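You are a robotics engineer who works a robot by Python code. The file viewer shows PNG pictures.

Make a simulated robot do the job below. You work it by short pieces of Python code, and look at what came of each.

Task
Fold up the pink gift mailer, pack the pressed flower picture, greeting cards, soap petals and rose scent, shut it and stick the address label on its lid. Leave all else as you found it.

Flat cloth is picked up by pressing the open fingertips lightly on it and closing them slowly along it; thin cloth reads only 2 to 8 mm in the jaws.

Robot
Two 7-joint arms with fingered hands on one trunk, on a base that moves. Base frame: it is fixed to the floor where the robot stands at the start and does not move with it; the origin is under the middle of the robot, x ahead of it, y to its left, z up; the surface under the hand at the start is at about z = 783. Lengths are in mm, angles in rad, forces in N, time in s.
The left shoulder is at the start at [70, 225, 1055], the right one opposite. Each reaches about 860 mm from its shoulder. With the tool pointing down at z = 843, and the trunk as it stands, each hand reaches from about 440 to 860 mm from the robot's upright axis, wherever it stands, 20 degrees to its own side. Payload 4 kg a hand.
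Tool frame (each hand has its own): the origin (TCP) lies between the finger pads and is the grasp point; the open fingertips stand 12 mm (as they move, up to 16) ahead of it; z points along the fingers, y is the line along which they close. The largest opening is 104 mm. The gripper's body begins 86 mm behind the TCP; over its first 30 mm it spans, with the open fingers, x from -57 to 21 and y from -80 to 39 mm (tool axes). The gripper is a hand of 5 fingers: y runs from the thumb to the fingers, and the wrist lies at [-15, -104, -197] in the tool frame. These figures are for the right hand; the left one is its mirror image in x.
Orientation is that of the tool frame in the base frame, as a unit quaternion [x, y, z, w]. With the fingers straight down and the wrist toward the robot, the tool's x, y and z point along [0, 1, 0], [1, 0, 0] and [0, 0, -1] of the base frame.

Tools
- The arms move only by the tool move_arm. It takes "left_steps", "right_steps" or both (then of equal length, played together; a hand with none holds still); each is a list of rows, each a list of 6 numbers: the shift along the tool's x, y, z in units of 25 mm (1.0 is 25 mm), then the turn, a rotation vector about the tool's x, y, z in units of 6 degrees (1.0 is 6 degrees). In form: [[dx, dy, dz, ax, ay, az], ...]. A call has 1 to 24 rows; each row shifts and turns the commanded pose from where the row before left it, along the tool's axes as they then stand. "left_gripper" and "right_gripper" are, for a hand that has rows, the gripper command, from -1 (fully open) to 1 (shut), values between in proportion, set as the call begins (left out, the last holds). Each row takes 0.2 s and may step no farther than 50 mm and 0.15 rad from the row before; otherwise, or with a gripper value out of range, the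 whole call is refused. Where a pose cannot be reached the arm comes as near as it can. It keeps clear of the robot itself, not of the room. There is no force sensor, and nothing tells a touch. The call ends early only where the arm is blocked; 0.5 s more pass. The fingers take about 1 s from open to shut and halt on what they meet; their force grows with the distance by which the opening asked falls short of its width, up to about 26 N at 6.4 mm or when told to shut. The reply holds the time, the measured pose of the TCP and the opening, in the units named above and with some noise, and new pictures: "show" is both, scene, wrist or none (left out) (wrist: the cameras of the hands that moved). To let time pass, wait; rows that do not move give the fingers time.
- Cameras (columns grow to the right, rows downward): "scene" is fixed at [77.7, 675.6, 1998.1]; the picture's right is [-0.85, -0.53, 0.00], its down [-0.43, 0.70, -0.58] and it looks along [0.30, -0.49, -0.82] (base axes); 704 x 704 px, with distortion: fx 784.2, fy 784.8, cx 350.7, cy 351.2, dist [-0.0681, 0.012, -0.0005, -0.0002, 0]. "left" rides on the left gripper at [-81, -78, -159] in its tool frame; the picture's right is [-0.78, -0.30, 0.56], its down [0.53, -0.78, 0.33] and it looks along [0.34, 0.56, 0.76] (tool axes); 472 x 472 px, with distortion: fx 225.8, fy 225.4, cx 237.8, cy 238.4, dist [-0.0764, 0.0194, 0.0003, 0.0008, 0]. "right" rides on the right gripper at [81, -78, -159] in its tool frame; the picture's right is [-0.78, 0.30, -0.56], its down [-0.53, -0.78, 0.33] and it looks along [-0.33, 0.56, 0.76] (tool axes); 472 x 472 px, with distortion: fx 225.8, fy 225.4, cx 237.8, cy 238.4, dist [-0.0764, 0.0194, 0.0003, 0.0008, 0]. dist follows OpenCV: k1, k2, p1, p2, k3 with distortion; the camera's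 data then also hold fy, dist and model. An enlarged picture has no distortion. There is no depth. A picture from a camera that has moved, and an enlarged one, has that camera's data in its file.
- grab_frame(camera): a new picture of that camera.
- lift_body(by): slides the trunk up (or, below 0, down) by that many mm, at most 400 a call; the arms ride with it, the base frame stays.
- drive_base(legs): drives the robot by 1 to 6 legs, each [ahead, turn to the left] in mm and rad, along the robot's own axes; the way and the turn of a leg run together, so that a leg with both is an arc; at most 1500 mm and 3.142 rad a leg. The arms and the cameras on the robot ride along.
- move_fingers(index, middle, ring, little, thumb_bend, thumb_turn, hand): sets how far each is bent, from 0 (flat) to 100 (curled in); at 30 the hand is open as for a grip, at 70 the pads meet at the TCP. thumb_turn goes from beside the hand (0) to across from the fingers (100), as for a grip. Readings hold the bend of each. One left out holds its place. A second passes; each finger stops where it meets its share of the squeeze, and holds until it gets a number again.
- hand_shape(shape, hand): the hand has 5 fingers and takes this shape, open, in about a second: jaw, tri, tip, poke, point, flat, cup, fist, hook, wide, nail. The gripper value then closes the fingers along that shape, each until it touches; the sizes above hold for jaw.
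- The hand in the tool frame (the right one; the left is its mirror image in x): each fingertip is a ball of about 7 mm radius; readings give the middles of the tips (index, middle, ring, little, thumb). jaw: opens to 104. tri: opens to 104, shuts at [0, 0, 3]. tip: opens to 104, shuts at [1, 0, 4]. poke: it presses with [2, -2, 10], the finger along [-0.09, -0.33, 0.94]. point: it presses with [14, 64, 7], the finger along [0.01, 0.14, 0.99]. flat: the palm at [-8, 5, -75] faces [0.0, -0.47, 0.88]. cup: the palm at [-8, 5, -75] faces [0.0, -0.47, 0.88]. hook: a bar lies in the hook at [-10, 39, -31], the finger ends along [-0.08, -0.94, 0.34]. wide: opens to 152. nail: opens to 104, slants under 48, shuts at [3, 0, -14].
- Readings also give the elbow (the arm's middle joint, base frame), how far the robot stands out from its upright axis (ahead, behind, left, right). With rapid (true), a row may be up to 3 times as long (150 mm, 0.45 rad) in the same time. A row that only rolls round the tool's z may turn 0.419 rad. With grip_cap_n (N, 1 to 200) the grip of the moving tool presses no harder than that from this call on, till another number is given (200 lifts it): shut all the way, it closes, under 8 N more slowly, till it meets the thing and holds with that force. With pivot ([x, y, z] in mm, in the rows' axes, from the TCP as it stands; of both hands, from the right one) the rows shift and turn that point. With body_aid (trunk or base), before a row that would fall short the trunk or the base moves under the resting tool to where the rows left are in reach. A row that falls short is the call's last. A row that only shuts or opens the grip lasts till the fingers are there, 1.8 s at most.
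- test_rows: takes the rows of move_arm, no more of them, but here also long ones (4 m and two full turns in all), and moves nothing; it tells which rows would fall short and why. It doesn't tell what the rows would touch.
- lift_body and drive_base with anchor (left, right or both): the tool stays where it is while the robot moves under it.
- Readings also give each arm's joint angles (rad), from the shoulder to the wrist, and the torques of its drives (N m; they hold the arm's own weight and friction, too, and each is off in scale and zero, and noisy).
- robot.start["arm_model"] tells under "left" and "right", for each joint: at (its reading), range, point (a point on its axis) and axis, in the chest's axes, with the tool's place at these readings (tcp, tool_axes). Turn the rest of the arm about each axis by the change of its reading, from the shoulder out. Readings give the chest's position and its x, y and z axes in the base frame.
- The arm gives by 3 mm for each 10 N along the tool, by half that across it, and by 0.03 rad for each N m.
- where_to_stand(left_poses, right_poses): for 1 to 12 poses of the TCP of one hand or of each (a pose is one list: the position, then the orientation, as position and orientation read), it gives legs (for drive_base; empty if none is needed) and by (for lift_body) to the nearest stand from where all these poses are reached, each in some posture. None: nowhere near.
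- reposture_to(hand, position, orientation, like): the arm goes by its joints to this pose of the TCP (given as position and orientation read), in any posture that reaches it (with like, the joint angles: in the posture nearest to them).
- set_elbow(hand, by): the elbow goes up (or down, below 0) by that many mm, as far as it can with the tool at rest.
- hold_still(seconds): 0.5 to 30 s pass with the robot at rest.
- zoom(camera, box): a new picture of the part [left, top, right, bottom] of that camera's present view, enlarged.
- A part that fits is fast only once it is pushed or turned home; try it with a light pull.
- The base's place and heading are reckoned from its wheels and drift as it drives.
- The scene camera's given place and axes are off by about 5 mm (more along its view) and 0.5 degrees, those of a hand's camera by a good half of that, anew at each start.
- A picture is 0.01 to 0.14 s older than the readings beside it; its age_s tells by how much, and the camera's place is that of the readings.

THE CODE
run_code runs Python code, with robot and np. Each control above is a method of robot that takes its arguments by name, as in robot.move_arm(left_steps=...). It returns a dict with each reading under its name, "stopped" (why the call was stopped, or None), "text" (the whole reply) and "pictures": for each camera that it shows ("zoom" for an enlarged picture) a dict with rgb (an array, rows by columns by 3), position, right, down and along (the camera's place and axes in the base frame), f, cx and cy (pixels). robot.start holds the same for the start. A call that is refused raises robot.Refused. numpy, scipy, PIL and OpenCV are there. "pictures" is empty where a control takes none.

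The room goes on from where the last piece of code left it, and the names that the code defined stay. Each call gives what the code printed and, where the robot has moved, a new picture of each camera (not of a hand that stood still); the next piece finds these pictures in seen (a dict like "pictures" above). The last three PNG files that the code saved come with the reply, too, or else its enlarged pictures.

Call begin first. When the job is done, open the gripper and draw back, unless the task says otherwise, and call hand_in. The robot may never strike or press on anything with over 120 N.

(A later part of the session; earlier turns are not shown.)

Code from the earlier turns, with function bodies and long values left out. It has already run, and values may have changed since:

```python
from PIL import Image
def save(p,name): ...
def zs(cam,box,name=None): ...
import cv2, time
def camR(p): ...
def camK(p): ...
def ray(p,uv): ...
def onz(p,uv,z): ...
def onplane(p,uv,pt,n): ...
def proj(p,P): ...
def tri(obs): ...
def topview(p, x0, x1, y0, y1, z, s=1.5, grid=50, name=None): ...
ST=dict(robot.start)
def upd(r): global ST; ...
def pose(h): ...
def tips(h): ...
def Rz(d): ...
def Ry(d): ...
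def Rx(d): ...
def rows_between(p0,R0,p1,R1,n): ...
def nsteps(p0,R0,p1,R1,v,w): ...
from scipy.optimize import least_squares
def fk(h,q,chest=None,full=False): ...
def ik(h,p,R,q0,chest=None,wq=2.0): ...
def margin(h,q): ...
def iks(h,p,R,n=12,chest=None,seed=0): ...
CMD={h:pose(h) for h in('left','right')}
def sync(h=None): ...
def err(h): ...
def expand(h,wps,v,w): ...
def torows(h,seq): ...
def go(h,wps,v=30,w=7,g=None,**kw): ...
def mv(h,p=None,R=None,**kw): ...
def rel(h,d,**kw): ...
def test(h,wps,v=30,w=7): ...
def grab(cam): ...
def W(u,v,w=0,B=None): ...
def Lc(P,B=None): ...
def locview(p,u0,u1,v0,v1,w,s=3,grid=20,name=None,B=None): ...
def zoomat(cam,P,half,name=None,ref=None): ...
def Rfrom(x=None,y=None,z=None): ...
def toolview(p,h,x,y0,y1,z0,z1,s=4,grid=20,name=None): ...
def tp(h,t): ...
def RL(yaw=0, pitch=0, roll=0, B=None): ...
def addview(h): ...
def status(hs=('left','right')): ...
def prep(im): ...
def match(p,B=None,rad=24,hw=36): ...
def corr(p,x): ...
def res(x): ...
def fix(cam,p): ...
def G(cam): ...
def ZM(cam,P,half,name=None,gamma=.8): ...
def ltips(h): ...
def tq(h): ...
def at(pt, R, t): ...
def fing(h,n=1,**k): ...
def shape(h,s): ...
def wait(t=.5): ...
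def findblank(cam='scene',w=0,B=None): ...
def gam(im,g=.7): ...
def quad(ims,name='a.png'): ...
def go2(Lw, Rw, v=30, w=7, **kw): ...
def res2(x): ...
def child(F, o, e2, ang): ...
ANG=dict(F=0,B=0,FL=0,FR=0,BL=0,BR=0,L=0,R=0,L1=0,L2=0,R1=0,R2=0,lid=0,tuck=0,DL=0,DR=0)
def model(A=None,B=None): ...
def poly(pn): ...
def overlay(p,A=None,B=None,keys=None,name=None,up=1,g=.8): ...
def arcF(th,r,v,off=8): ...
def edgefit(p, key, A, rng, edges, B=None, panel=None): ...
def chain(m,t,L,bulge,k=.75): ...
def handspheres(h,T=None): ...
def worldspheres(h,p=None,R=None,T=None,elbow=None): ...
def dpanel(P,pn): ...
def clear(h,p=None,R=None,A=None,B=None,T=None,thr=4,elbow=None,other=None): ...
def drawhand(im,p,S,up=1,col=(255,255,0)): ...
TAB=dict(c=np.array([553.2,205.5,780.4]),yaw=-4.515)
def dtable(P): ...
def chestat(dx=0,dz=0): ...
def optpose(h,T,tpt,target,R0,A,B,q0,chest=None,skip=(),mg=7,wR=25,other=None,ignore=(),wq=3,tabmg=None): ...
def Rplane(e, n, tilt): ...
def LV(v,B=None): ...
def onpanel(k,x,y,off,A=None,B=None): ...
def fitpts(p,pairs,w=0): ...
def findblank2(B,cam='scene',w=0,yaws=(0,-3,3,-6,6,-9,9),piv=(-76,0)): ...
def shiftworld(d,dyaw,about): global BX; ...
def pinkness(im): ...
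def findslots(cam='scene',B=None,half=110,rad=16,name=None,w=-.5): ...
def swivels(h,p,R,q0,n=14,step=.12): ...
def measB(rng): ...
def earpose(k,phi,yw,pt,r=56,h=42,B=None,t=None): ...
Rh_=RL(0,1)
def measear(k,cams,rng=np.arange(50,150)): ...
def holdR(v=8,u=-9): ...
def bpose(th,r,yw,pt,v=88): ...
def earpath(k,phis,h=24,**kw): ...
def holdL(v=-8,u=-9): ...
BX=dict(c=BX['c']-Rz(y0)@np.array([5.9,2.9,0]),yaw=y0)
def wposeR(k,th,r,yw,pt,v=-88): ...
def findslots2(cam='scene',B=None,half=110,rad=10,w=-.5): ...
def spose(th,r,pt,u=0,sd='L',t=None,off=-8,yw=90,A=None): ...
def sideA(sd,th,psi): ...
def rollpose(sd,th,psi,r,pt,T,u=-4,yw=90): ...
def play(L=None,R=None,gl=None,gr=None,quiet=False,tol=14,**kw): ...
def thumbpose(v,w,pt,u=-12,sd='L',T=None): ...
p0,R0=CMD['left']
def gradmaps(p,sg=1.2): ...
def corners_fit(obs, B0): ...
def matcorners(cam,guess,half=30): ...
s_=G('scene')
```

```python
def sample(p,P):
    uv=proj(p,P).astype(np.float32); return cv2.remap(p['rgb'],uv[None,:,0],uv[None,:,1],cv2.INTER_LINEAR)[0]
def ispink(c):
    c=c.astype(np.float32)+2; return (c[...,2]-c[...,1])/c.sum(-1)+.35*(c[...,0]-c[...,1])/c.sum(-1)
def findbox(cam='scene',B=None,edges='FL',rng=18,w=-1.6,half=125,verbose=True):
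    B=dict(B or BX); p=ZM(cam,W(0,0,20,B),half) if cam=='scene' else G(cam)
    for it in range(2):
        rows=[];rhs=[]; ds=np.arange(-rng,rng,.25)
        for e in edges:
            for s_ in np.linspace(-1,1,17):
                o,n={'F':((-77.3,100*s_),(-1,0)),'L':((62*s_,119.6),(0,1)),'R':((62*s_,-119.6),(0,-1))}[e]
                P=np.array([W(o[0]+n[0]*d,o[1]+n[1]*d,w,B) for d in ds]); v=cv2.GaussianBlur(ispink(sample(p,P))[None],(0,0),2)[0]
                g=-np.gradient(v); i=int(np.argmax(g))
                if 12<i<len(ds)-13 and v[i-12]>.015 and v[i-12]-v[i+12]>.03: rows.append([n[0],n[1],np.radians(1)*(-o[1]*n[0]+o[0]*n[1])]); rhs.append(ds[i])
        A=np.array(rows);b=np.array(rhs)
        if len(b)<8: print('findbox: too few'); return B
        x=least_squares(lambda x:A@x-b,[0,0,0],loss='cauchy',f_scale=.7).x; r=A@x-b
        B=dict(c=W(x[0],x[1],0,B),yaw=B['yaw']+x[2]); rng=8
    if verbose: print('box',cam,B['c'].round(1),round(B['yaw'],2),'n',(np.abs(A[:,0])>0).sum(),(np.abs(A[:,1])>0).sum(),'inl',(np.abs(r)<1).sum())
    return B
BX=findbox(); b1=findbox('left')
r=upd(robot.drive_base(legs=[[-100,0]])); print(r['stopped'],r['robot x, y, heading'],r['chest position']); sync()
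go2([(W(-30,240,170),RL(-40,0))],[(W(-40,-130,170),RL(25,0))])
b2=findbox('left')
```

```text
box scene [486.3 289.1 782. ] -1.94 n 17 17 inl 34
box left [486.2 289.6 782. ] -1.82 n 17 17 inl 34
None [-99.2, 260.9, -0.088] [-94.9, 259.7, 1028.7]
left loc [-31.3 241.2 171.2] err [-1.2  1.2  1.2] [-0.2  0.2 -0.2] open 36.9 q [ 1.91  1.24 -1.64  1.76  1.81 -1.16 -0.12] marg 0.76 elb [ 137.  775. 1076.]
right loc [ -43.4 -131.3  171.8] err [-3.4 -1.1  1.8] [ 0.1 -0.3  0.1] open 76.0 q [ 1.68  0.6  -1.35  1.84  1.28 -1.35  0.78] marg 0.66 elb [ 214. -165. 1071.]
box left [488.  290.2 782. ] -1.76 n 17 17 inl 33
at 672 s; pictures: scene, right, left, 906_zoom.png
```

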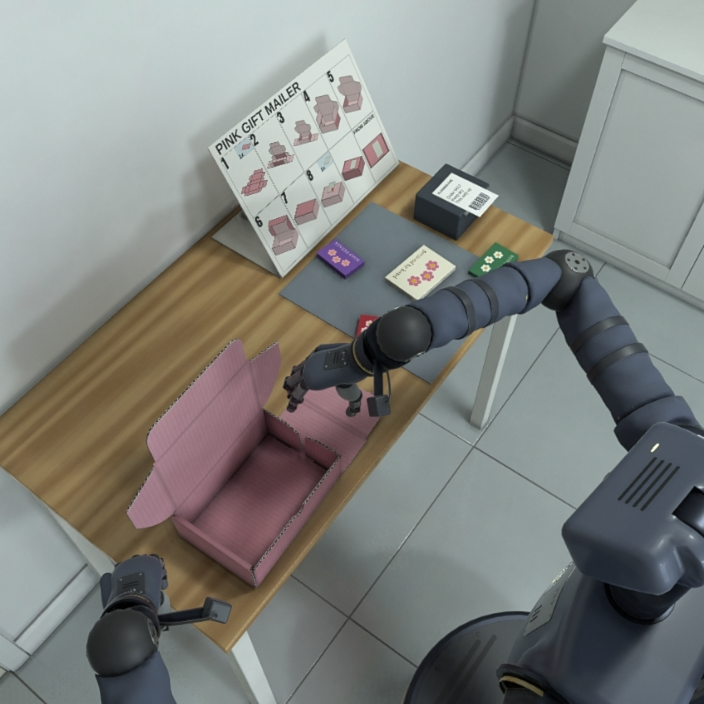

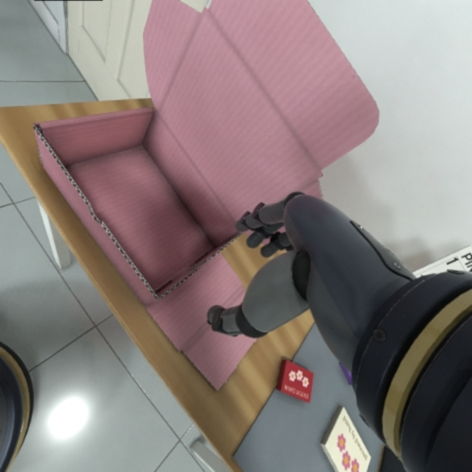

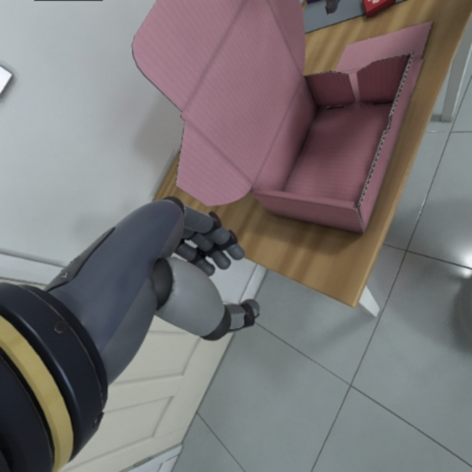

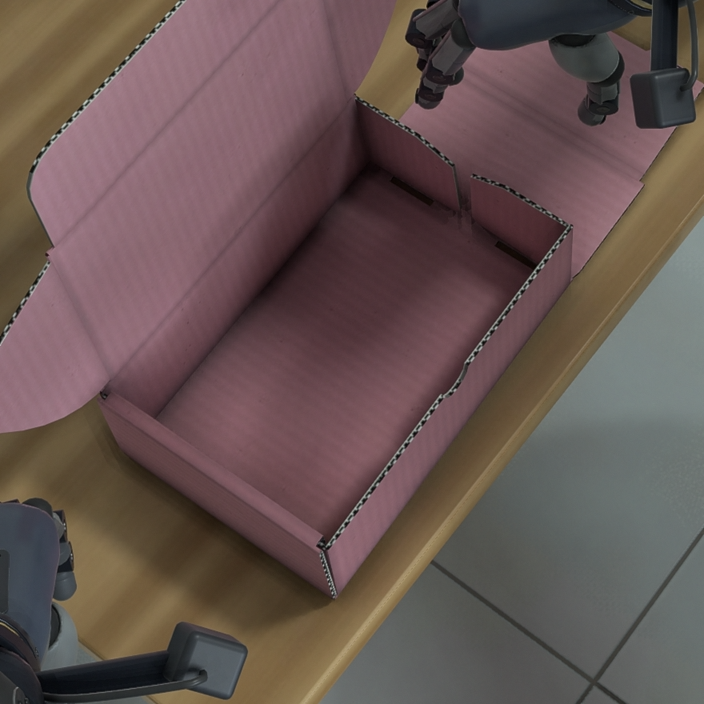

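```python
shiftworld([1.8,.6],.05,BX['c'].copy()); ANG.update(F=89,B=88.5)
print('table edge u at v=-184,0:',[Lc(W(-179,v,0,TAB)).round(1) for v in(-95,90)])
go('right',[(W(-30,-300,150),RL(35,0))],quiet=True)
go('left',[(W(-77,-25,135),RL(0,0)),(W(-77,-25,48),None)],v=22,g=0.0)
go('left',[(None,None)]*3,g=1,grip_cap_n=20,quiet=True); wait(.5)
BT=dict(c=W(-119+58-60+60-60+61,0),yaw=BX['yaw'])
cT=Lc(BX['c'],TAB); BT=dict(c=W(-179+49,cT[1]-5,1.6,TAB),yaw=TAB['yaw']-.5); print(Lc(BT['c']))
go('left',[(W(-77,-25,49),None),(W(-77,-25,49,BT),RL(0,0,B=BT)),(W(-77,-25,48,BT),None)],v=7)
go('left',[(None,None)]*3,g=0,quiet=True)
go('left',[(W(-77,-25,135,BT),None),(W(-40,230,170,BT),RL(-40,0))],v=25,quiet=True)
BX=findbox(B=BT); b=findbox('left')
print([Lc(W(-179,v,0,TAB)).round(1) for v in(-95,90)])
```

```text
table edge u at v=-184,0: [array([-114.5, -167.7,   -1.6]), array([-107. ,   17.1,   -1.6])]
left loc [-78.4 -25.2  49.7] err [-1.4 -0.2  1.7] [ 0.1 -0.1 -0.2] open 51.7 q [ 1.83  0.48 -1.89  2.06  1.02 -1.35  1.75] marg 0.46 elb [ 299.  588. 1112.]
[-58.718  -2.597   0.   ]
left loc [-139.1  -23.2   50.9] err [-2.2  0.6  2.9] [-0.3 -0.4  0.1] open 0.0 q [ 1.85  0.49 -1.88  2.26  1.   -1.43  1.87] marg 0.26 elb [ 294.  589. 1116.]
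box scene [433.5 302.8 782. ] -0.47 n 11 11 inl 4
box left [437.4 305.1 782. ] 5.08 n 15 17 inl 24
[array([ -63.9, -177.4,   -1.6]), array([-51.8,   7.2,  -1.6])]
at 688 s; pictures: scene, right, left, 927_zoom.png
```

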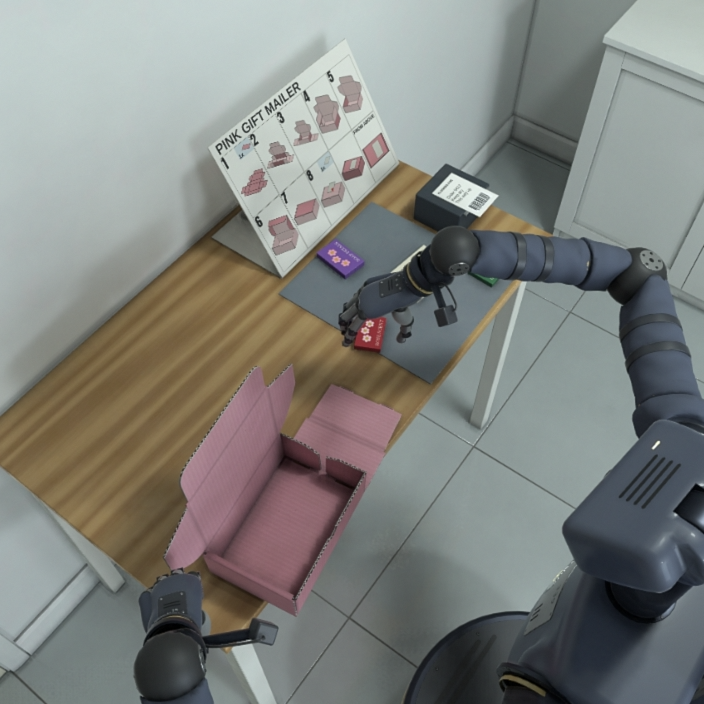

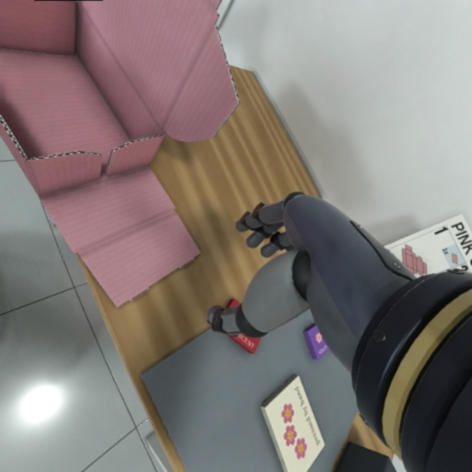

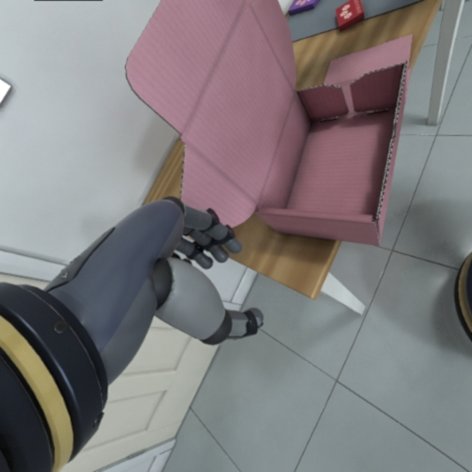

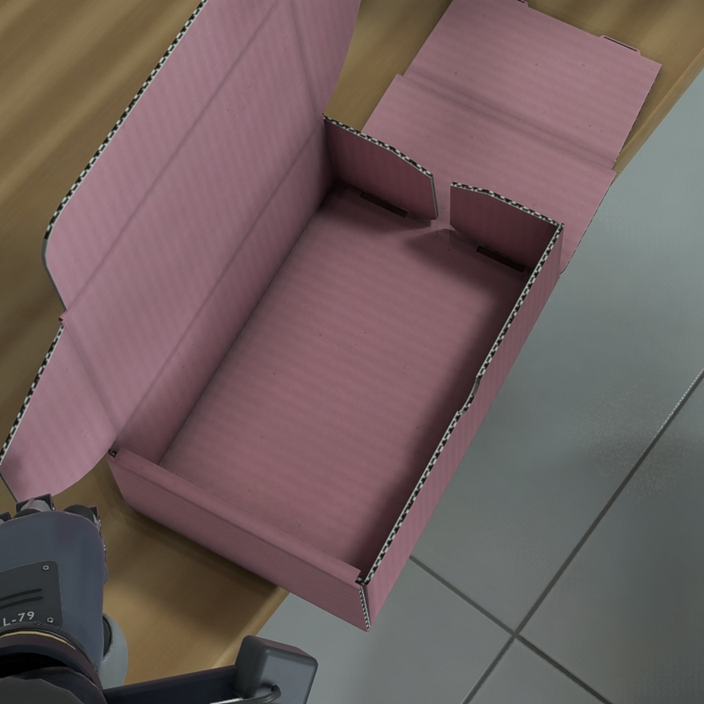

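```python
ANG.update(F=86)
BX=findbox(B=b); BX=findbox()
def tableedge_u(v):
    a=Lc(W(-179,-300,0,TAB)); b=Lc(W(-179,290,0,TAB)); return a[0]+(b[0]-a[0])*(v-a[1])/(b[1]-a[1])
print(tableedge_u(-184),tableedge_u(0),tableedge_u(119))
shape('right','jaw'); go('right',[(None,None)]*4,g=-1,quiet=True)
Rp=RL(0,-5); tr=np.array([-3,59,4.])
print(clear('right',at(W(95,-215,4),Rp,tr),Rp,thr=8))
go('right',[(at(W(95,-215,90),Rp,tr),Rp),(at(W(95,-215,12),Rp,tr),Rp),(at(W(95,-215,4),Rp,tr),Rp)],v=14,quiet=True)
go('right',[(at(W(78,-215,3.5),Rp,tr),Rp),(at(W(40,-218,3.5),Rp,tr),Rp)],v=5); print(ltips('right').round(1))
go('right',[(at(W(50,-218,12),Rp,tr),Rp),(at(W(50,-240,100),Rp,tr),Rp)],v=15,quiet=True)
BX=findbox(B=dict(c=W(-10,0),yaw=BX['yaw']-6),rng=25)
print(tableedge_u(-184),tableedge_u(0),tableedge_u(119)); overlay(ZM('scene',W(0,-50,40),150),name='a.png')
```

```text
box scene [440.6 304.2 782. ] 4.99 n 16 17 inl 32
box scene [440.6 304.2 782. ] 5.03 n 16 17 inl 31
-89.93760233281888 -59.919157526523286 -40.50505463549517
{'middleT-table': -0.8, 'indexT-table': -0.3, 'ringT-table': 3.1}
right loc [ -20.6 -213.4   15.3] err [-2.3  1.4  2.7] [-0.  -0.4 -0. ] open 101.7 q [ 1.43  0.73 -1.53  1.91  0.96 -1.26  1.08] marg 0.61 elb [ 188. -201. 1008.]
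[[  38.9 -207.5    9.1]
 [  38.1 -224.3    6. ]
 [  38.8 -241.7   11.1]
 [  35.6 -256.    28.7]
 [ -80.  -213.3   18.2]]
box scene [434.8 306.  782. ] 1.19 n 16 17 inl 31
-70.94463883879375 -53.467295066130546 -42.16401295228859
at 699 s; pictures: scene, right, a.png
```

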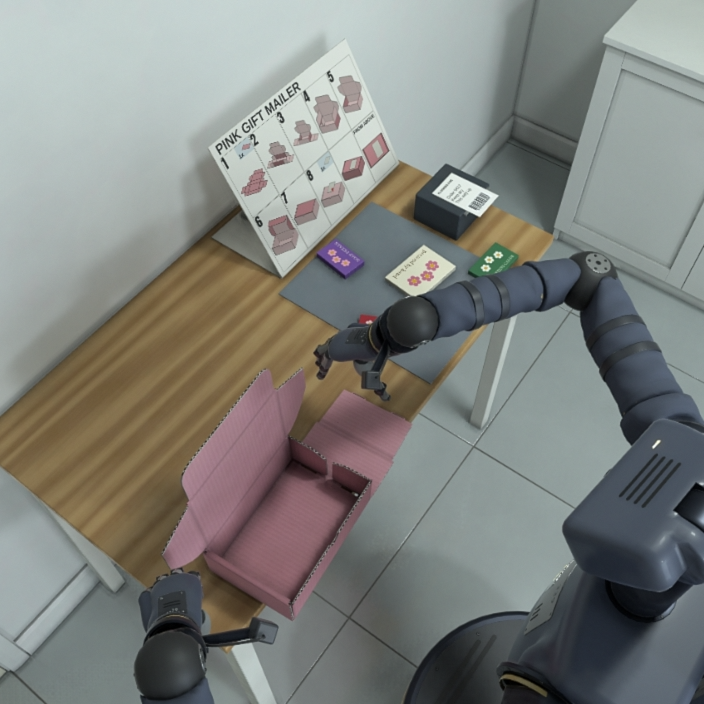

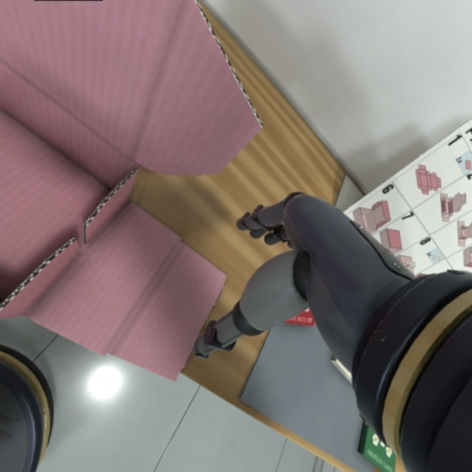

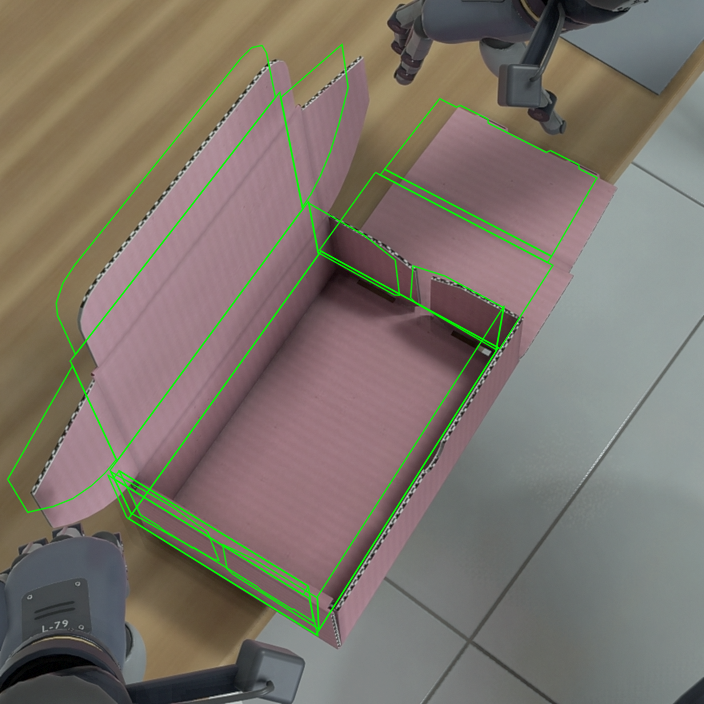

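```python
def findbox(cam='scene',B=None,edges='FL',rng=22,w=-1.6,half=135,verbose=True):
    B=dict(B or BX); p=ZM(cam,W(0,0,20,B),half) if cam=='scene' else G(cam)
    for it in range(2):
        rows=[];rhs=[]; ds=np.arange(-rng,rng,.25)
        for e in edges:
            for s_ in np.linspace(-1,1,17):
                o,n={'F':((-77.3,100*s_),(-1,0)),'L':((62*s_,119.6),(0,1)),'R':((62*s_,-119.6),(0,-1))}[e]
                P=np.array([W(o[0]+n[0]*d,o[1]+n[1]*d,w,B) for d in ds]); v=cv2.GaussianBlur(ispink(sample(p,P))[None],(0,0),2)[0]
                k=np.nonzero(v>.04)[0]
                if not len(k) or k[-1]>len(ds)-10 or k[-1]<10: continue
                g=-np.gradient(v); i=k[-1]-8+int(np.argmax(g[k[-1]-8:k[-1]+9]))
                rows.append([n[0],n[1],np.radians(1)*(-o[1]*n[0]+o[0]*n[1])]); rhs.append(ds[i])
        A=np.array(rows);b=np.array(rhs)
        if len(b)<8: print('findbox: too few'); return B
        x=least_squares(lambda x:A@x-b,np.linalg.lstsq(A,b,rcond=None)[0],loss='cauchy',f_scale=.7).x; r=A@x-b
        B=dict(c=W(x[0],x[1],0,B),yaw=B['yaw']+x[2]); rng=10
    if verbose: print('box',cam,B['c'].round(1),round(B['yaw'],2),'n',(np.abs(A[:,0])>0).sum(),(np.abs(A[:,1])>0).sum(),'inl',(np.abs(r)<1).sum())
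    return B
BX=findbox(B=dict(c=W(-15,0),yaw=BX['yaw'])); b=findbox('left')
print(tableedge_u(-184),tableedge_u(0),tableedge_u(119)); quad([overlay(ZM('scene',W(0,-50,40),150)),overlay(G('right'))])
```

```text
box scene [417.1 305.7 782. ] 1.34 n 17 17 inl 34
box left [418.2 305.2 782. ] 1.83 n 17 17 inl 31
-53.728382277361305 -35.755763291459154 -24.13216731688113
at 699 s; pictures: a.png
```

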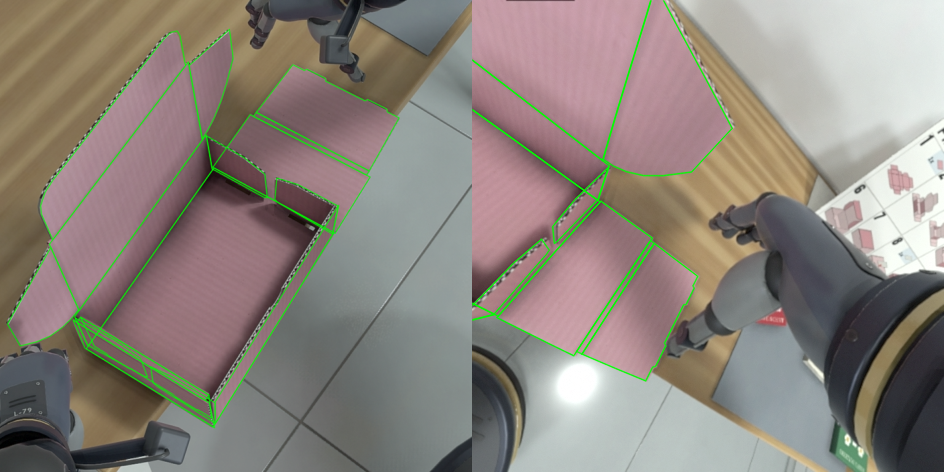

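```python
fing('left',2,index=40,middle=40,ring=42,little=35,thumb_bend=58); print(ST['left_fingertips'])
Rh_=RL(0,0)
go('left',[(W(-30,120,160),RL(-15,0))],v=25,quiet=True)
holdL(v=14,u=-2)
go('right',[(W(-40,-270,130),RL(15,5))],quiet=True)
shape('right','point'); wait(1); fing('right',1,index=0); TpR=np.array(ST['right_fingertips']); tiR=TpR[0]; print(TpR)
def rwing(th,r,yw,pt,u=-67):
    R=RL(yw,pt); return at(onpanel('R',-u,r,-8,dict(R=th)),R,tiR),R
RW=[(-6,66,22,28),(10,66,22,28),(30,66,24,25),(55,65,28,20),(75,64,35,15),(92,62,40,12)]
q=np.array(ST['right_joint angles'])
for x in RW:
    p,R=rwing(*x); q,e=ik('right',p,R,q); print(x[0],Lc(p+R@tiR).round(0),q.round(2),round(e,1),clear('right',p,R,dict(R=max(0,min(90,x[0]))),thr=6,other=worldspheres('left')))
```

```text
[[-6.3, 46.9, 3.8], [10.7, 46.0, 3.8], [28.2, 43.9, 0.1], [43.8, 51.5, -15.9], [-1.3, -24.8, 3.9]]
left loc [-3.1 14.5 13.2] err [-1.1  0.5  9.2] [-0.2 -0.2 -0.2] open 56.1 q [ 1.74  0.63 -1.93  2.11  0.89 -1.34  1.75] marg 0.4 elb [ 285.  630. 1078.]
hold [[43.8, 8.0, 9.5], [-27.9, 13.3, 9.2]]
[[ 10.6  91.8 -20.4]
 [-10.1  -7.5 -57.8]
 [-24.4 -10.1 -63.3]
 [-37.  -10.5 -67.3]
 [ 18.   31.  -25.4]]
-6 [ -67. -184.  -16.] [ 0.67  1.18 -1.54  2.36 -0.5  -0.77  1.53] 0.1 {'index2-R': -0.7, 'indexT-R': -0.2, 'index2-R1': 4.1, 'indexT-R1': 4.6}
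10 [ -67. -185.    3.] [ 0.71  1.2  -1.54  2.41 -0.43 -0.78  1.5 ] 0.0 {'index2-R': -4.9, 'indexT-R': -4.4, 'index2-R1': 0.6, 'indexT-R1': 1.1, 'index2-R2': 4.6, 'indexT-R2': 5.1}
30 [ -67. -180.   25.] [ 0.83  1.24 -1.54  2.47 -0.19 -0.77  1.36] 0.0 {'index2-R': -3.8, 'indexT-R': -3.3, 'index2-R1': -0.1, 'indexT-R1': 0.4, 'index2-R2': 2.9, 'indexT-R2': 3.4}
55 [ -67. -163.   48.] [ 1.04  1.23 -1.55  2.48  0.23 -0.74  1.12] 8.8 {'index2-R': -0.3, 'indexT-R': 0.1, 'index2-R1': 1.6, 'indexT-R1': 2.1, 'index2-R2': 3.7, 'indexT-R2': 4.2}
75 [ -67. -143.   59.] [ 1.21  1.19 -1.56  2.48  0.57 -0.77  0.89] 0.8 {'indexT-R': 0.2, 'index2-R': 4.2, 'index2-R1': 5.0, 'indexT-R1': 5.0}
92 [ -67. -125.   61.] [ 1.3   1.14 -1.58  2.44  0.76 -0.78  0.75] 0.0 {'indexT-R': -2.0, 'indexT-FR': 1.3, 'index2-R': 5.7}
at 712 s; pictures: scene, right, left
```

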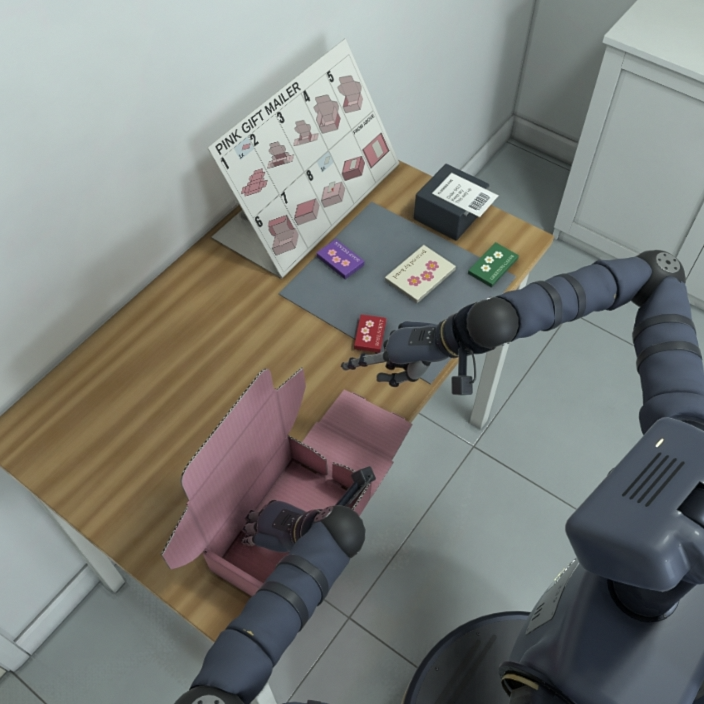

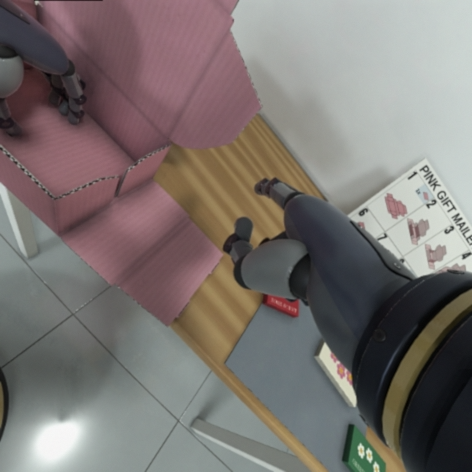

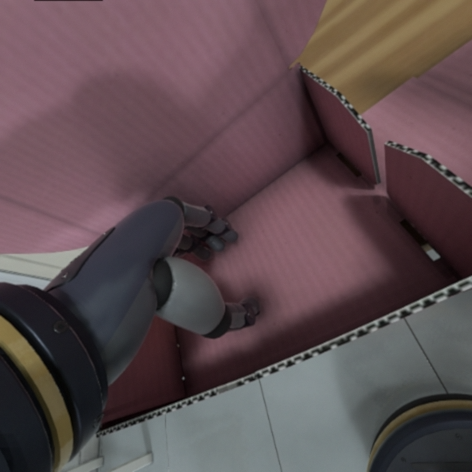

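```python
r=upd(robot.lift_body(by=100,anchor='both')); print(r['stopped'],r['chest position']); status()
fing('right',1,index=0); TpR=np.array(ST['right_fingertips']); tiR=TpR[0]; print(tiR)
RW=[(-9,66,25,30),(10,66,26,30),(30,66,32,27),(55,65,42,22),(75,64,50,17),(92,62,55,14)]
q=np.array(ST['right_joint angles'])
for x in RW:
    p,R=rwing(*x); q,e=ik('right',p,R,q); print(x[0],q.round(2),round(e,1),clear('right',p,R,dict(R=max(0,min(90,x[0]))),thr=1,other=worldspheres('left')))
p0,R0=rwing(*RW[0]); pre=[(at(W(-30,-250,90),RL(35,15),tiR),RL(35,15)),(at(W(-100,-200,40),RL(35,28),tiR),RL(35,28)),(at(W(-100,-198,-18),RL(28,30),tiR),RL(28,30)),(p0,R0)]
for p,R in pre: print(clear('right',p,R,thr=6))
print(test('right',pre+[rwing(*x) for x in RW[1:]]))
```

```text
None [-99.6, 258.6, 1142.2]
left loc [-4.  12.1 13.6] err [-2.  -1.9  9.6] [-0.2 -0.3 -0.4] open 55.8 q [ 1.53  0.57 -2.04  2.    0.63 -1.25  1.86] marg 0.51 elb [ 293.  614. 1121.]
right loc [ -43.4 -269.5  130.2] err [-3.5  0.4  0.2] [ 0.1 -0.3 -0.2] open 50.9 q [ 1.34  1.09 -1.47  2.22  0.87 -1.04  0.91] marg 0.3 elb [  93. -270. 1104.]
[ 10.8  96.1 -25.3]
-9 [-0.26  0.73 -0.54  2.   -0.15 -0.23  0.64] 0.1 {}
10 [-0.24  0.8  -0.55  2.06 -0.11 -0.27  0.66] 0.0 {'index2-R': -3.5, 'indexT-R': -3.0, 'index2-R1': 0.9}
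30 [-0.06  0.98 -0.7   2.12  0.08 -0.31  0.64] 0.0 {'index2-R': -1.5, 'indexT-R': -1.0}
55 [ 0.37  1.14 -1.04  2.15  0.53 -0.32  0.39] 0.1 {'indexT-R': 0.2}
75 [ 0.63  1.13 -1.19  2.14  0.98 -0.43  0.01] 0.1 {'indexT-R': 0.2}
92 [ 0.73  1.08 -1.22  2.11  1.14 -0.53 -0.13] 0.0 {'indexT-R': -2.0}
{}
{}
{}
{'index2-R': 4.4, 'indexT-R': 4.9}
every row is in reach
right fingertips at the last pose, as now bent (base frame): [[350.0, 180.0, 844.0], [307.0, 79.0, 851.0], [318.0, 67.0, 855.0], [327.0, 60.0, 859.0], [309.0, 132.0, 829.0]]
at 716 s; pictures: scene, right
```

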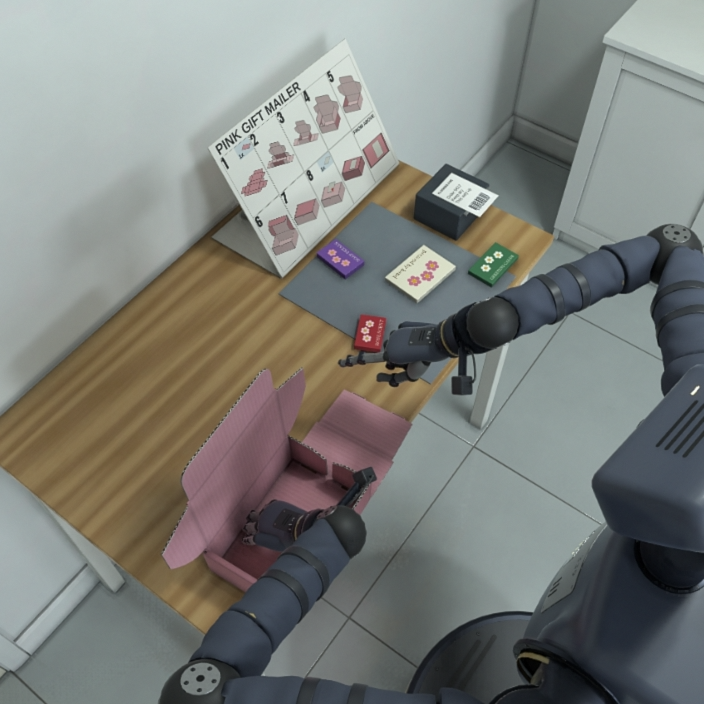

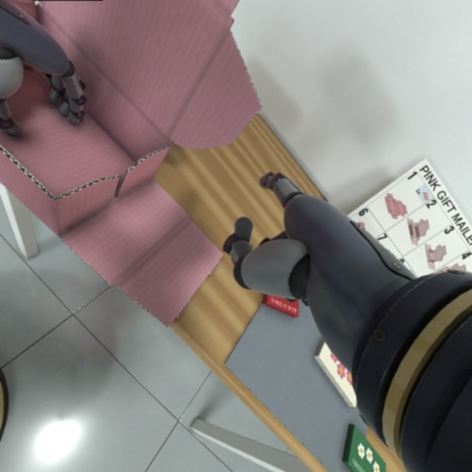

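```python
go('right',pre[:3],v=18,w=4); e=err('right')[0]; OFF=-np.array([e[0],e[1],0])
go('right',[(p0+OFF,R0)],v=7,quiet=True); print(ltips('right')[0].round(1))
i1=gam(ZM('right',W(-70,-184,0),70)['rgb'])
go('right',[(rwing(*x)[0]+OFF,rwing(*x)[1]) for x in RW[1:3]],v=6,w=3); print(ltips('right')[0].round(1),ltips('left')[0].round(1))
quad([i1,overlay(G('right'),dict(R=30))])
```

```text
right loc [-159.  -241.2  -88.9] err [-1.8 -0.6 -0.9] [ 0.  -0.3  0.2] open 50.9 q [-0.26  0.94 -0.67  2.01 -0.96 -0.2   1.54] marg 0.5 elb [-110. -225.  944.]
[ -67.5 -181.9  -19.1]
right loc [-124.6 -228.4  -42.1] err [-2.2 -0.6 -1.2] [-0.1 -0.  -0.3] open 48.1 q [ 0.2   1.09 -1.04  2.12 -0.44 -0.34  1.27] marg 0.39 elb [ -32. -258.  984.]
[ -69.9 -178.6   19.5] [44.   5.3 10.4]
at 723 s; pictures: scene, right, a.png
```

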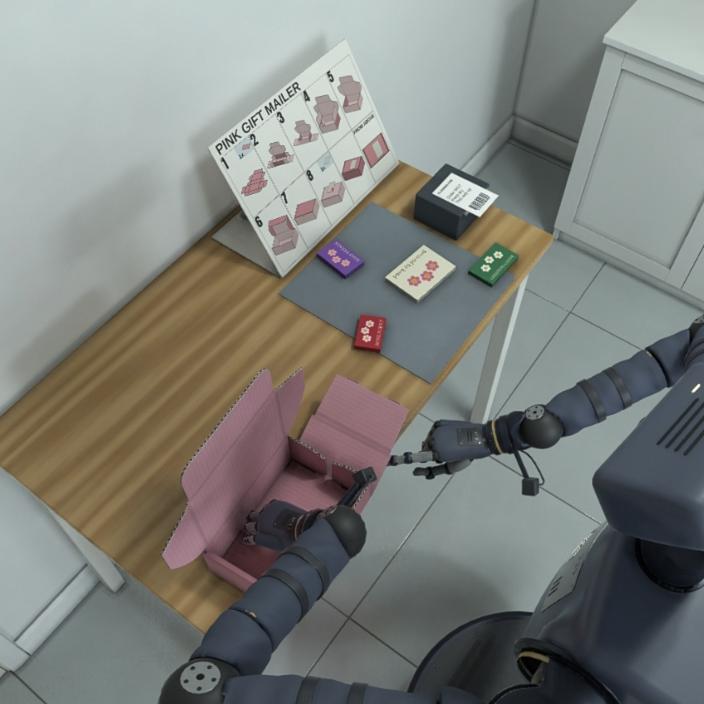

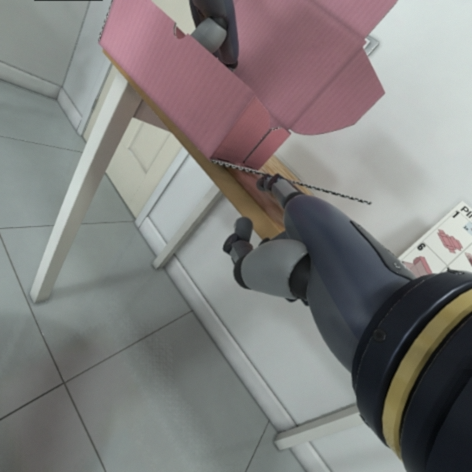

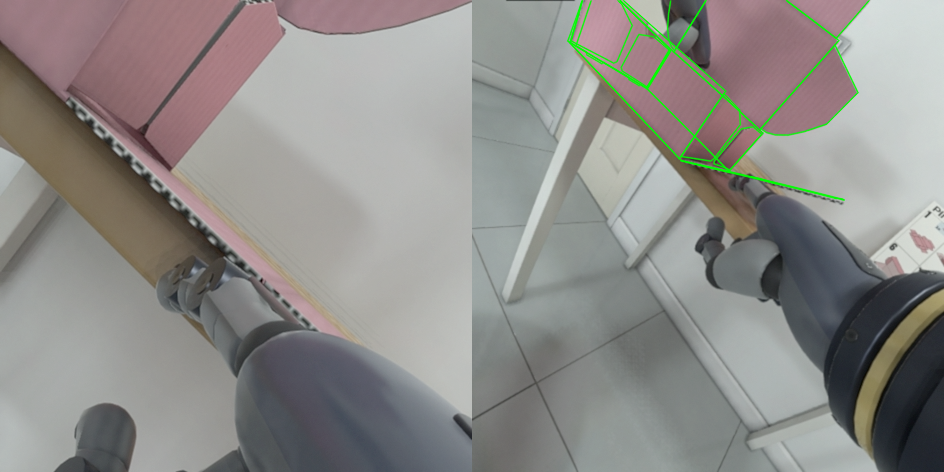

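```python
go('right',[rwing(*x,u=-54) for x in [(38,66,36,26),(55,65,44,22),(75,64,52,17)]],v=6,w=3); print(ltips('right')[0].round(1),ltips('left')[0].round(1))
i1=overlay(G('left'),dict(R=72))
go('right',[rwing(95,62,57,14,u=-54)],v=5,w=3); print(ltips('right')[0].round(1)); wait(1)
i2=overlay(G('left'),dict(R=90))
go('right',[rwing(70,64,52,17,u=-54),rwing(45,68,48,18,u=-56),(at(W(-50,-250,60),RL(55,14),tiR),RL(55,14)),(at(W(-30,-265,120),RL(70,10),tiR),RL(70,10))],v=14,w=4)
shape('right','jaw'); fing('right',2,index=30,middle=30,ring=30,little=30,thumb_bend=66); TCR=np.array(ST['right_fingertips']); print(TCR)
quad([i1,i2,overlay(G('right'),sideA('R',56,2)),overlay(ZM('scene',W(0,-110,60),110),sideA('R',56,2))])
```

```text
right loc [-100.  -215.5    7.8] err [-2.5  0.8  1.1] [ 0.2 -0.5 -0.2] open 47.2 q [ 1.38  1.09 -2.06  2.08  0.43 -0.15  0.76] marg 0.43 elb [  90. -269. 1105.]
[ -62.1 -140.3   56. ] [44.2  5.4 10.5]
right loc [ -97.2 -200.8   14.6] err [-4.7 -0.6  0.7] [ 0.2 -0.2 -0.2] open 48.8 q [ 1.61  0.96 -2.27  2.06  0.56 -0.11  0.73] marg 0.29 elb [ 131. -249. 1141.]
[ -53.5 -128.5   57.9]
right loc [ -53.4 -354.8   79.4] err [-2.6 -1.4  1. ] [-0.1 -0.2  0.1] open 50.6 q [ 1.91  1.09 -2.37  1.68 -0.47  0.72  1.63] marg 0.19 elb [  82. -271. 1186.]
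[[  6.4  57.7   3.1]
 [-10.8  59.3   4.1]
 [-26.3  59.8  -0.4]
 [-42.1  56.6 -18.6]
 [  6.  -13.8   3.8]]
at 736 s; pictures: scene, right, a.png
```

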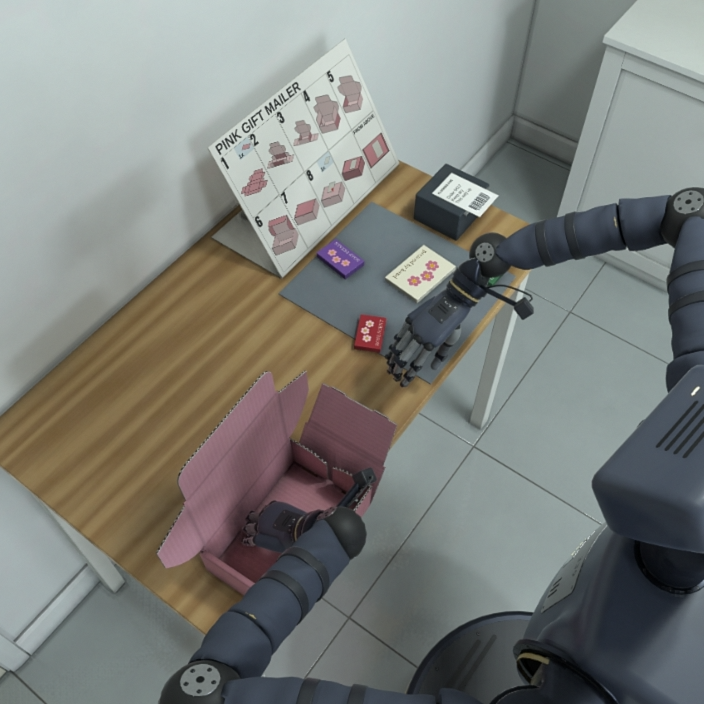

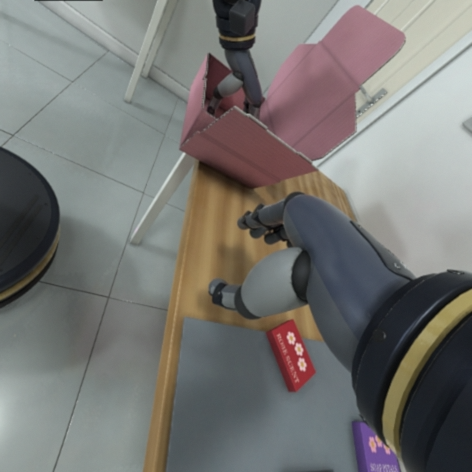

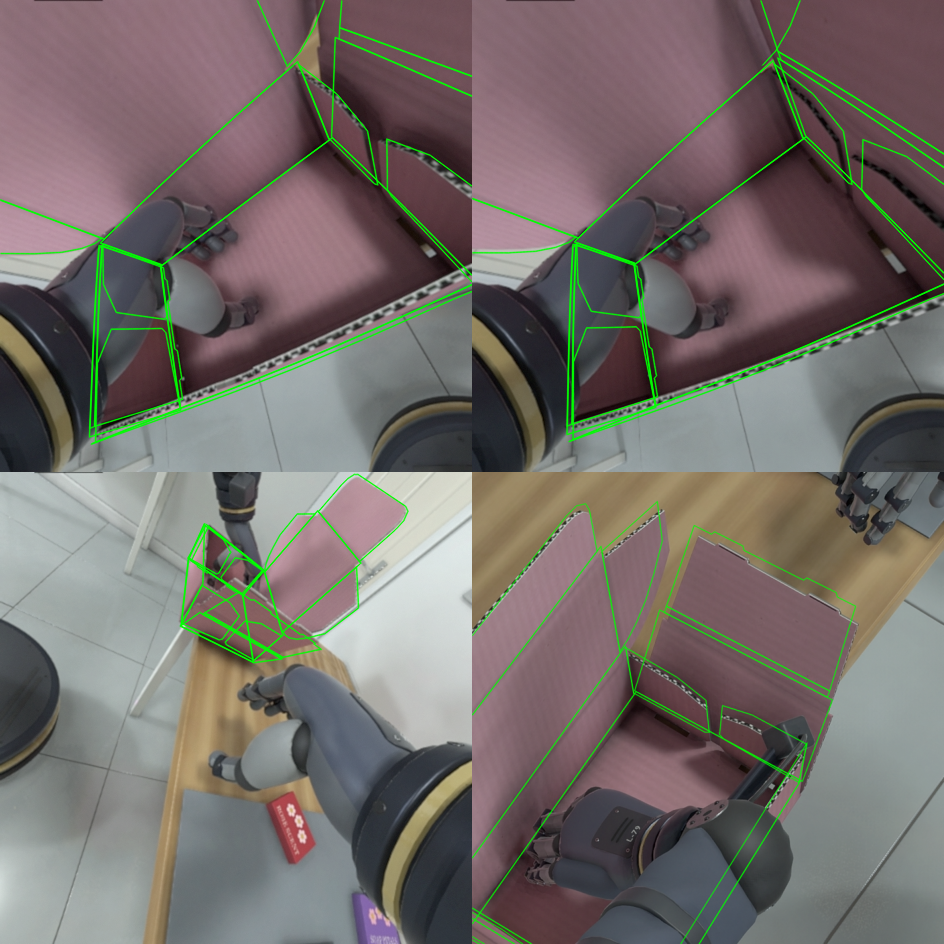

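```python
print(findslots2('left',half=0)); print(findslots2('scene'))
b=findbox(rng=14)
z=ZM('scene',W(0,0,40),125); overlay(z,sideA('R',58,2),B=b,name='a.png')
RP=[(46,8,50,34,80),(58,10,50,34,84),(75,16,52,34,88),(90,25,54,34,90),(90,50,54,33,90),(90,70,53,31,90),(90,90,52,28,90)]
q=np.array(ST['right_joint angles'])
for a,b_,c,d,e_ in RP:
    p,R=rollpose('R',a,b_,c,d,TCR,yw=e_); q,e=ik('right',p,R,q); print(q.round(2),round(e,1),clear('right',p,R,sideA('R',max(a,56),b_),thr=0,other=worldspheres('left')))
for pt in(10,-3):
    p,R=thumbpose(126,50,pt,sd='R',T=TCR); q,e=ik('right',p,R,q); print(q.round(2),round(e,1))
for psi in(20,40,60,80,100,130): print(psi,{k:v for k,v in clear('left',A=sideA('R',90,psi),thr=15).items() if 'R' in k})
```

```text
[((40.7, 111.8), 0.44, 10.3, -2.0), ((-40.7, 111.8), 0.49, 10.0, 8.7), ((40.7, -111.8), 0.87, -3.4, 5.0), ((-40.7, -111.8), 0.67, 10.0, 7.6)]
[((40.7, 111.8), 0.43, 8.3, -2.0), ((-40.7, 111.8), -0.02, -10.0, 9.7), ((40.7, -111.8), 0.87, -5.0, 4.0), ((-40.7, -111.8), 0.47, 4.0, 7.0)]
box scene [412.7 309.9 782. ] 1.07 n 5 10 inl 11
[ 1.45  0.92 -2.    1.4  -0.02  0.94  1.15] 0.0 {}
[ 1.5   0.87 -2.01  1.4  -0.04  0.97  1.19] 0.0 {'middle2-R2': -3.3, 'middleT-R2': -2.8}
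[ 1.53  0.78 -2.    1.41 -0.04  0.95  1.24] 0.0 {}
[ 1.53  0.7  -1.99  1.42 -0.04  0.9   1.26] 0.0 {}
[ 1.52  0.65 -2.    1.43 -0.04  0.84  1.26] 0.0 {}
[ 1.52  0.62 -2.02  1.42 -0.06  0.8   1.27] 0.0 {}
[ 1.52  0.59 -2.05  1.42 -0.08  0.76  1.29] 0.0 {}
[ 1.76  0.42 -2.3   1.49 -0.18  0.61  1.53] 0.0
[ 1.91  0.23 -2.46  1.5  -0.22  0.56  1.71] 0.0
20 {}
40 {}
60 {}
80 {}
100 {}
130 {}
at 736 s; pictures: a.png
```

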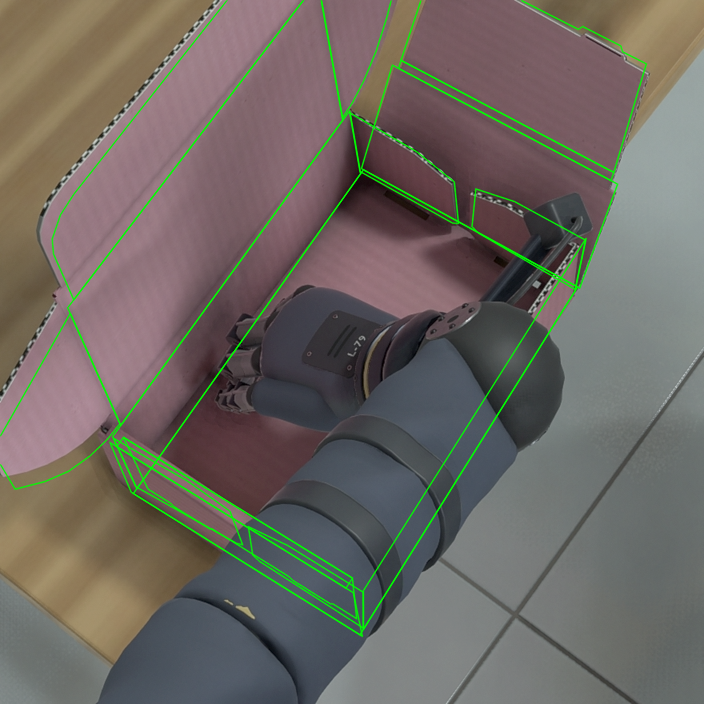

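```python
import inspect
print(BX, ANG)
status()
```

```text
{'c': array([417.116, 305.668, 782.   ]), 'yaw': np.float64(1.3437984871737485)} {'F': 86, 'B': 88.5, 'FL': 90, 'FR': 90, 'BL': 92, 'BR': 91, 'L': 90, 'R': 0, 'L1': 90, 'L2': 90, 'R1': 0, 'R2': 0, 'lid': 0, 'tuck': 0, 'DL': 0, 'DR': 0}
left loc [-4.1 14.4 12.9] err [-2.1  0.4  8.9] [ 0.  -0.8 -0.2] open 55.6 q [ 1.53  0.57 -2.04  2.01  0.62 -1.26  1.87] marg 0.5 elb [ 294.  615. 1123.]
right loc [ -53.9 -354.8   79.2] err [-3.1 -1.4  0.8] [-0.1 -0.2  0.1] open 57.8 q [ 1.91  1.09 -2.37  1.68 -0.47  0.72  1.63] marg 0.19 elb [  82. -271. 1186.]
at 736 s; pictures: none, as the robot has not moved
```

```python
BX=dict(c=np.array([415.5,310,782.]),yaw=-0.5)
p=ZM('scene',W(0,0,60),150)
overlay(p,{**ANG,'R':58,'R1':2},name='a.png')
Image.fromarray(G('scene')['rgb']).save('b.png')
quad([G('left')['rgb'],G('right')['rgb']],'c.png')
```

```text
at 736 s; pictures: a.png, b.png, c.png
```

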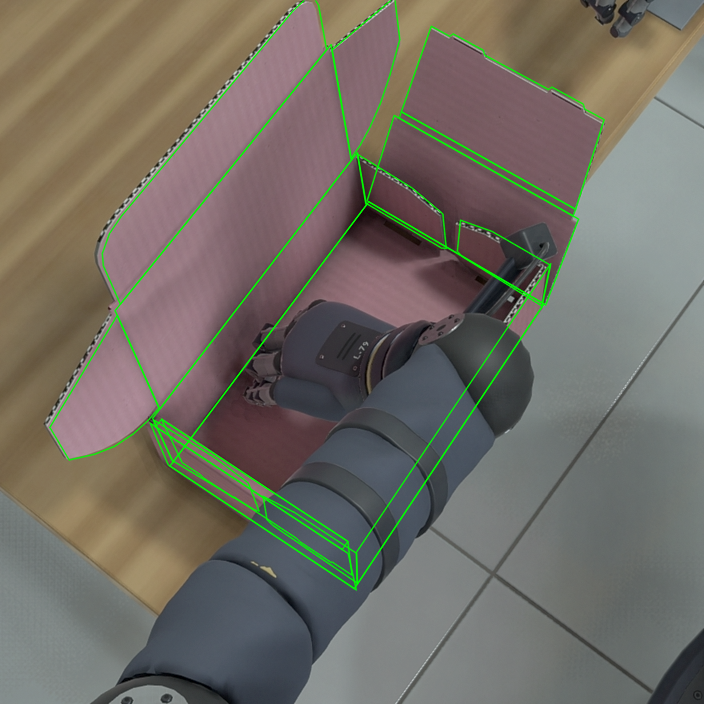

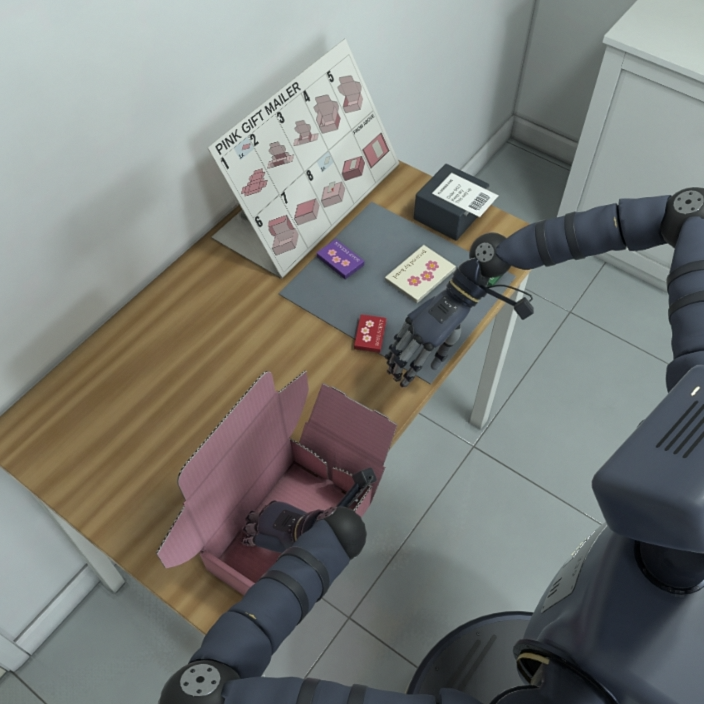

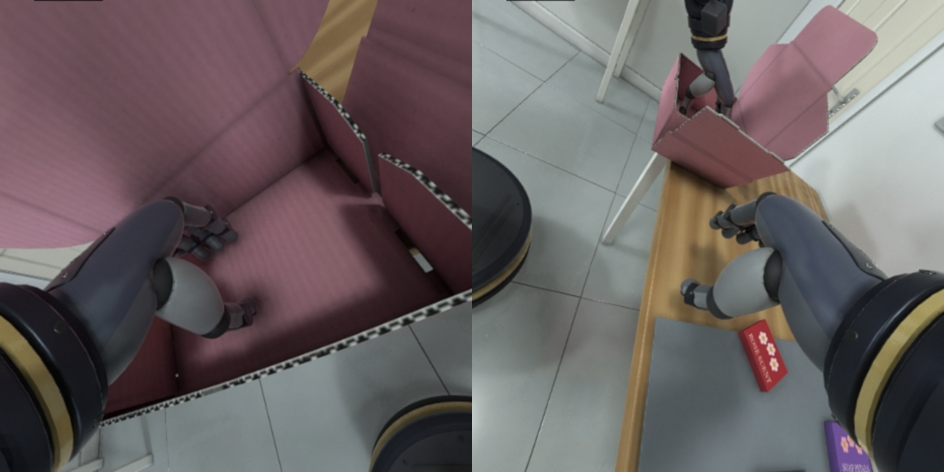

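```python
A={**ANG,'R':58,'R1':2}
pl=G('left'); pr=G('right')
overlay(pl,A,name='a.png',up=2,keys=['base','F','B','FR','BR','R','R1','R2','lid','DR'])
overlay(pr,A,name='b.png',up=2)
print(findslots2('left',half=0)); print(findslots2('scene'))
```

```text
[((40.7, 111.8), 0.48, 10.3, -4.6), ((-40.7, 111.8), 0.51, 8.4, 3.0), ((40.7, -111.8), 0.89, 2.0, 2.0), ((-40.7, -111.8), 0.49, 10.0, 2.0)]
[((40.7, 111.8), 0.48, 10.3, 10.0), ((-40.7, 111.8), -0.05, -10.0, 0.4), ((40.7, -111.8), 0.91, -0.0, 1.0), ((-40.7, -111.8), 0.47, 9.4, 1.6)]
at 736 s; pictures: a.png, b.png
```

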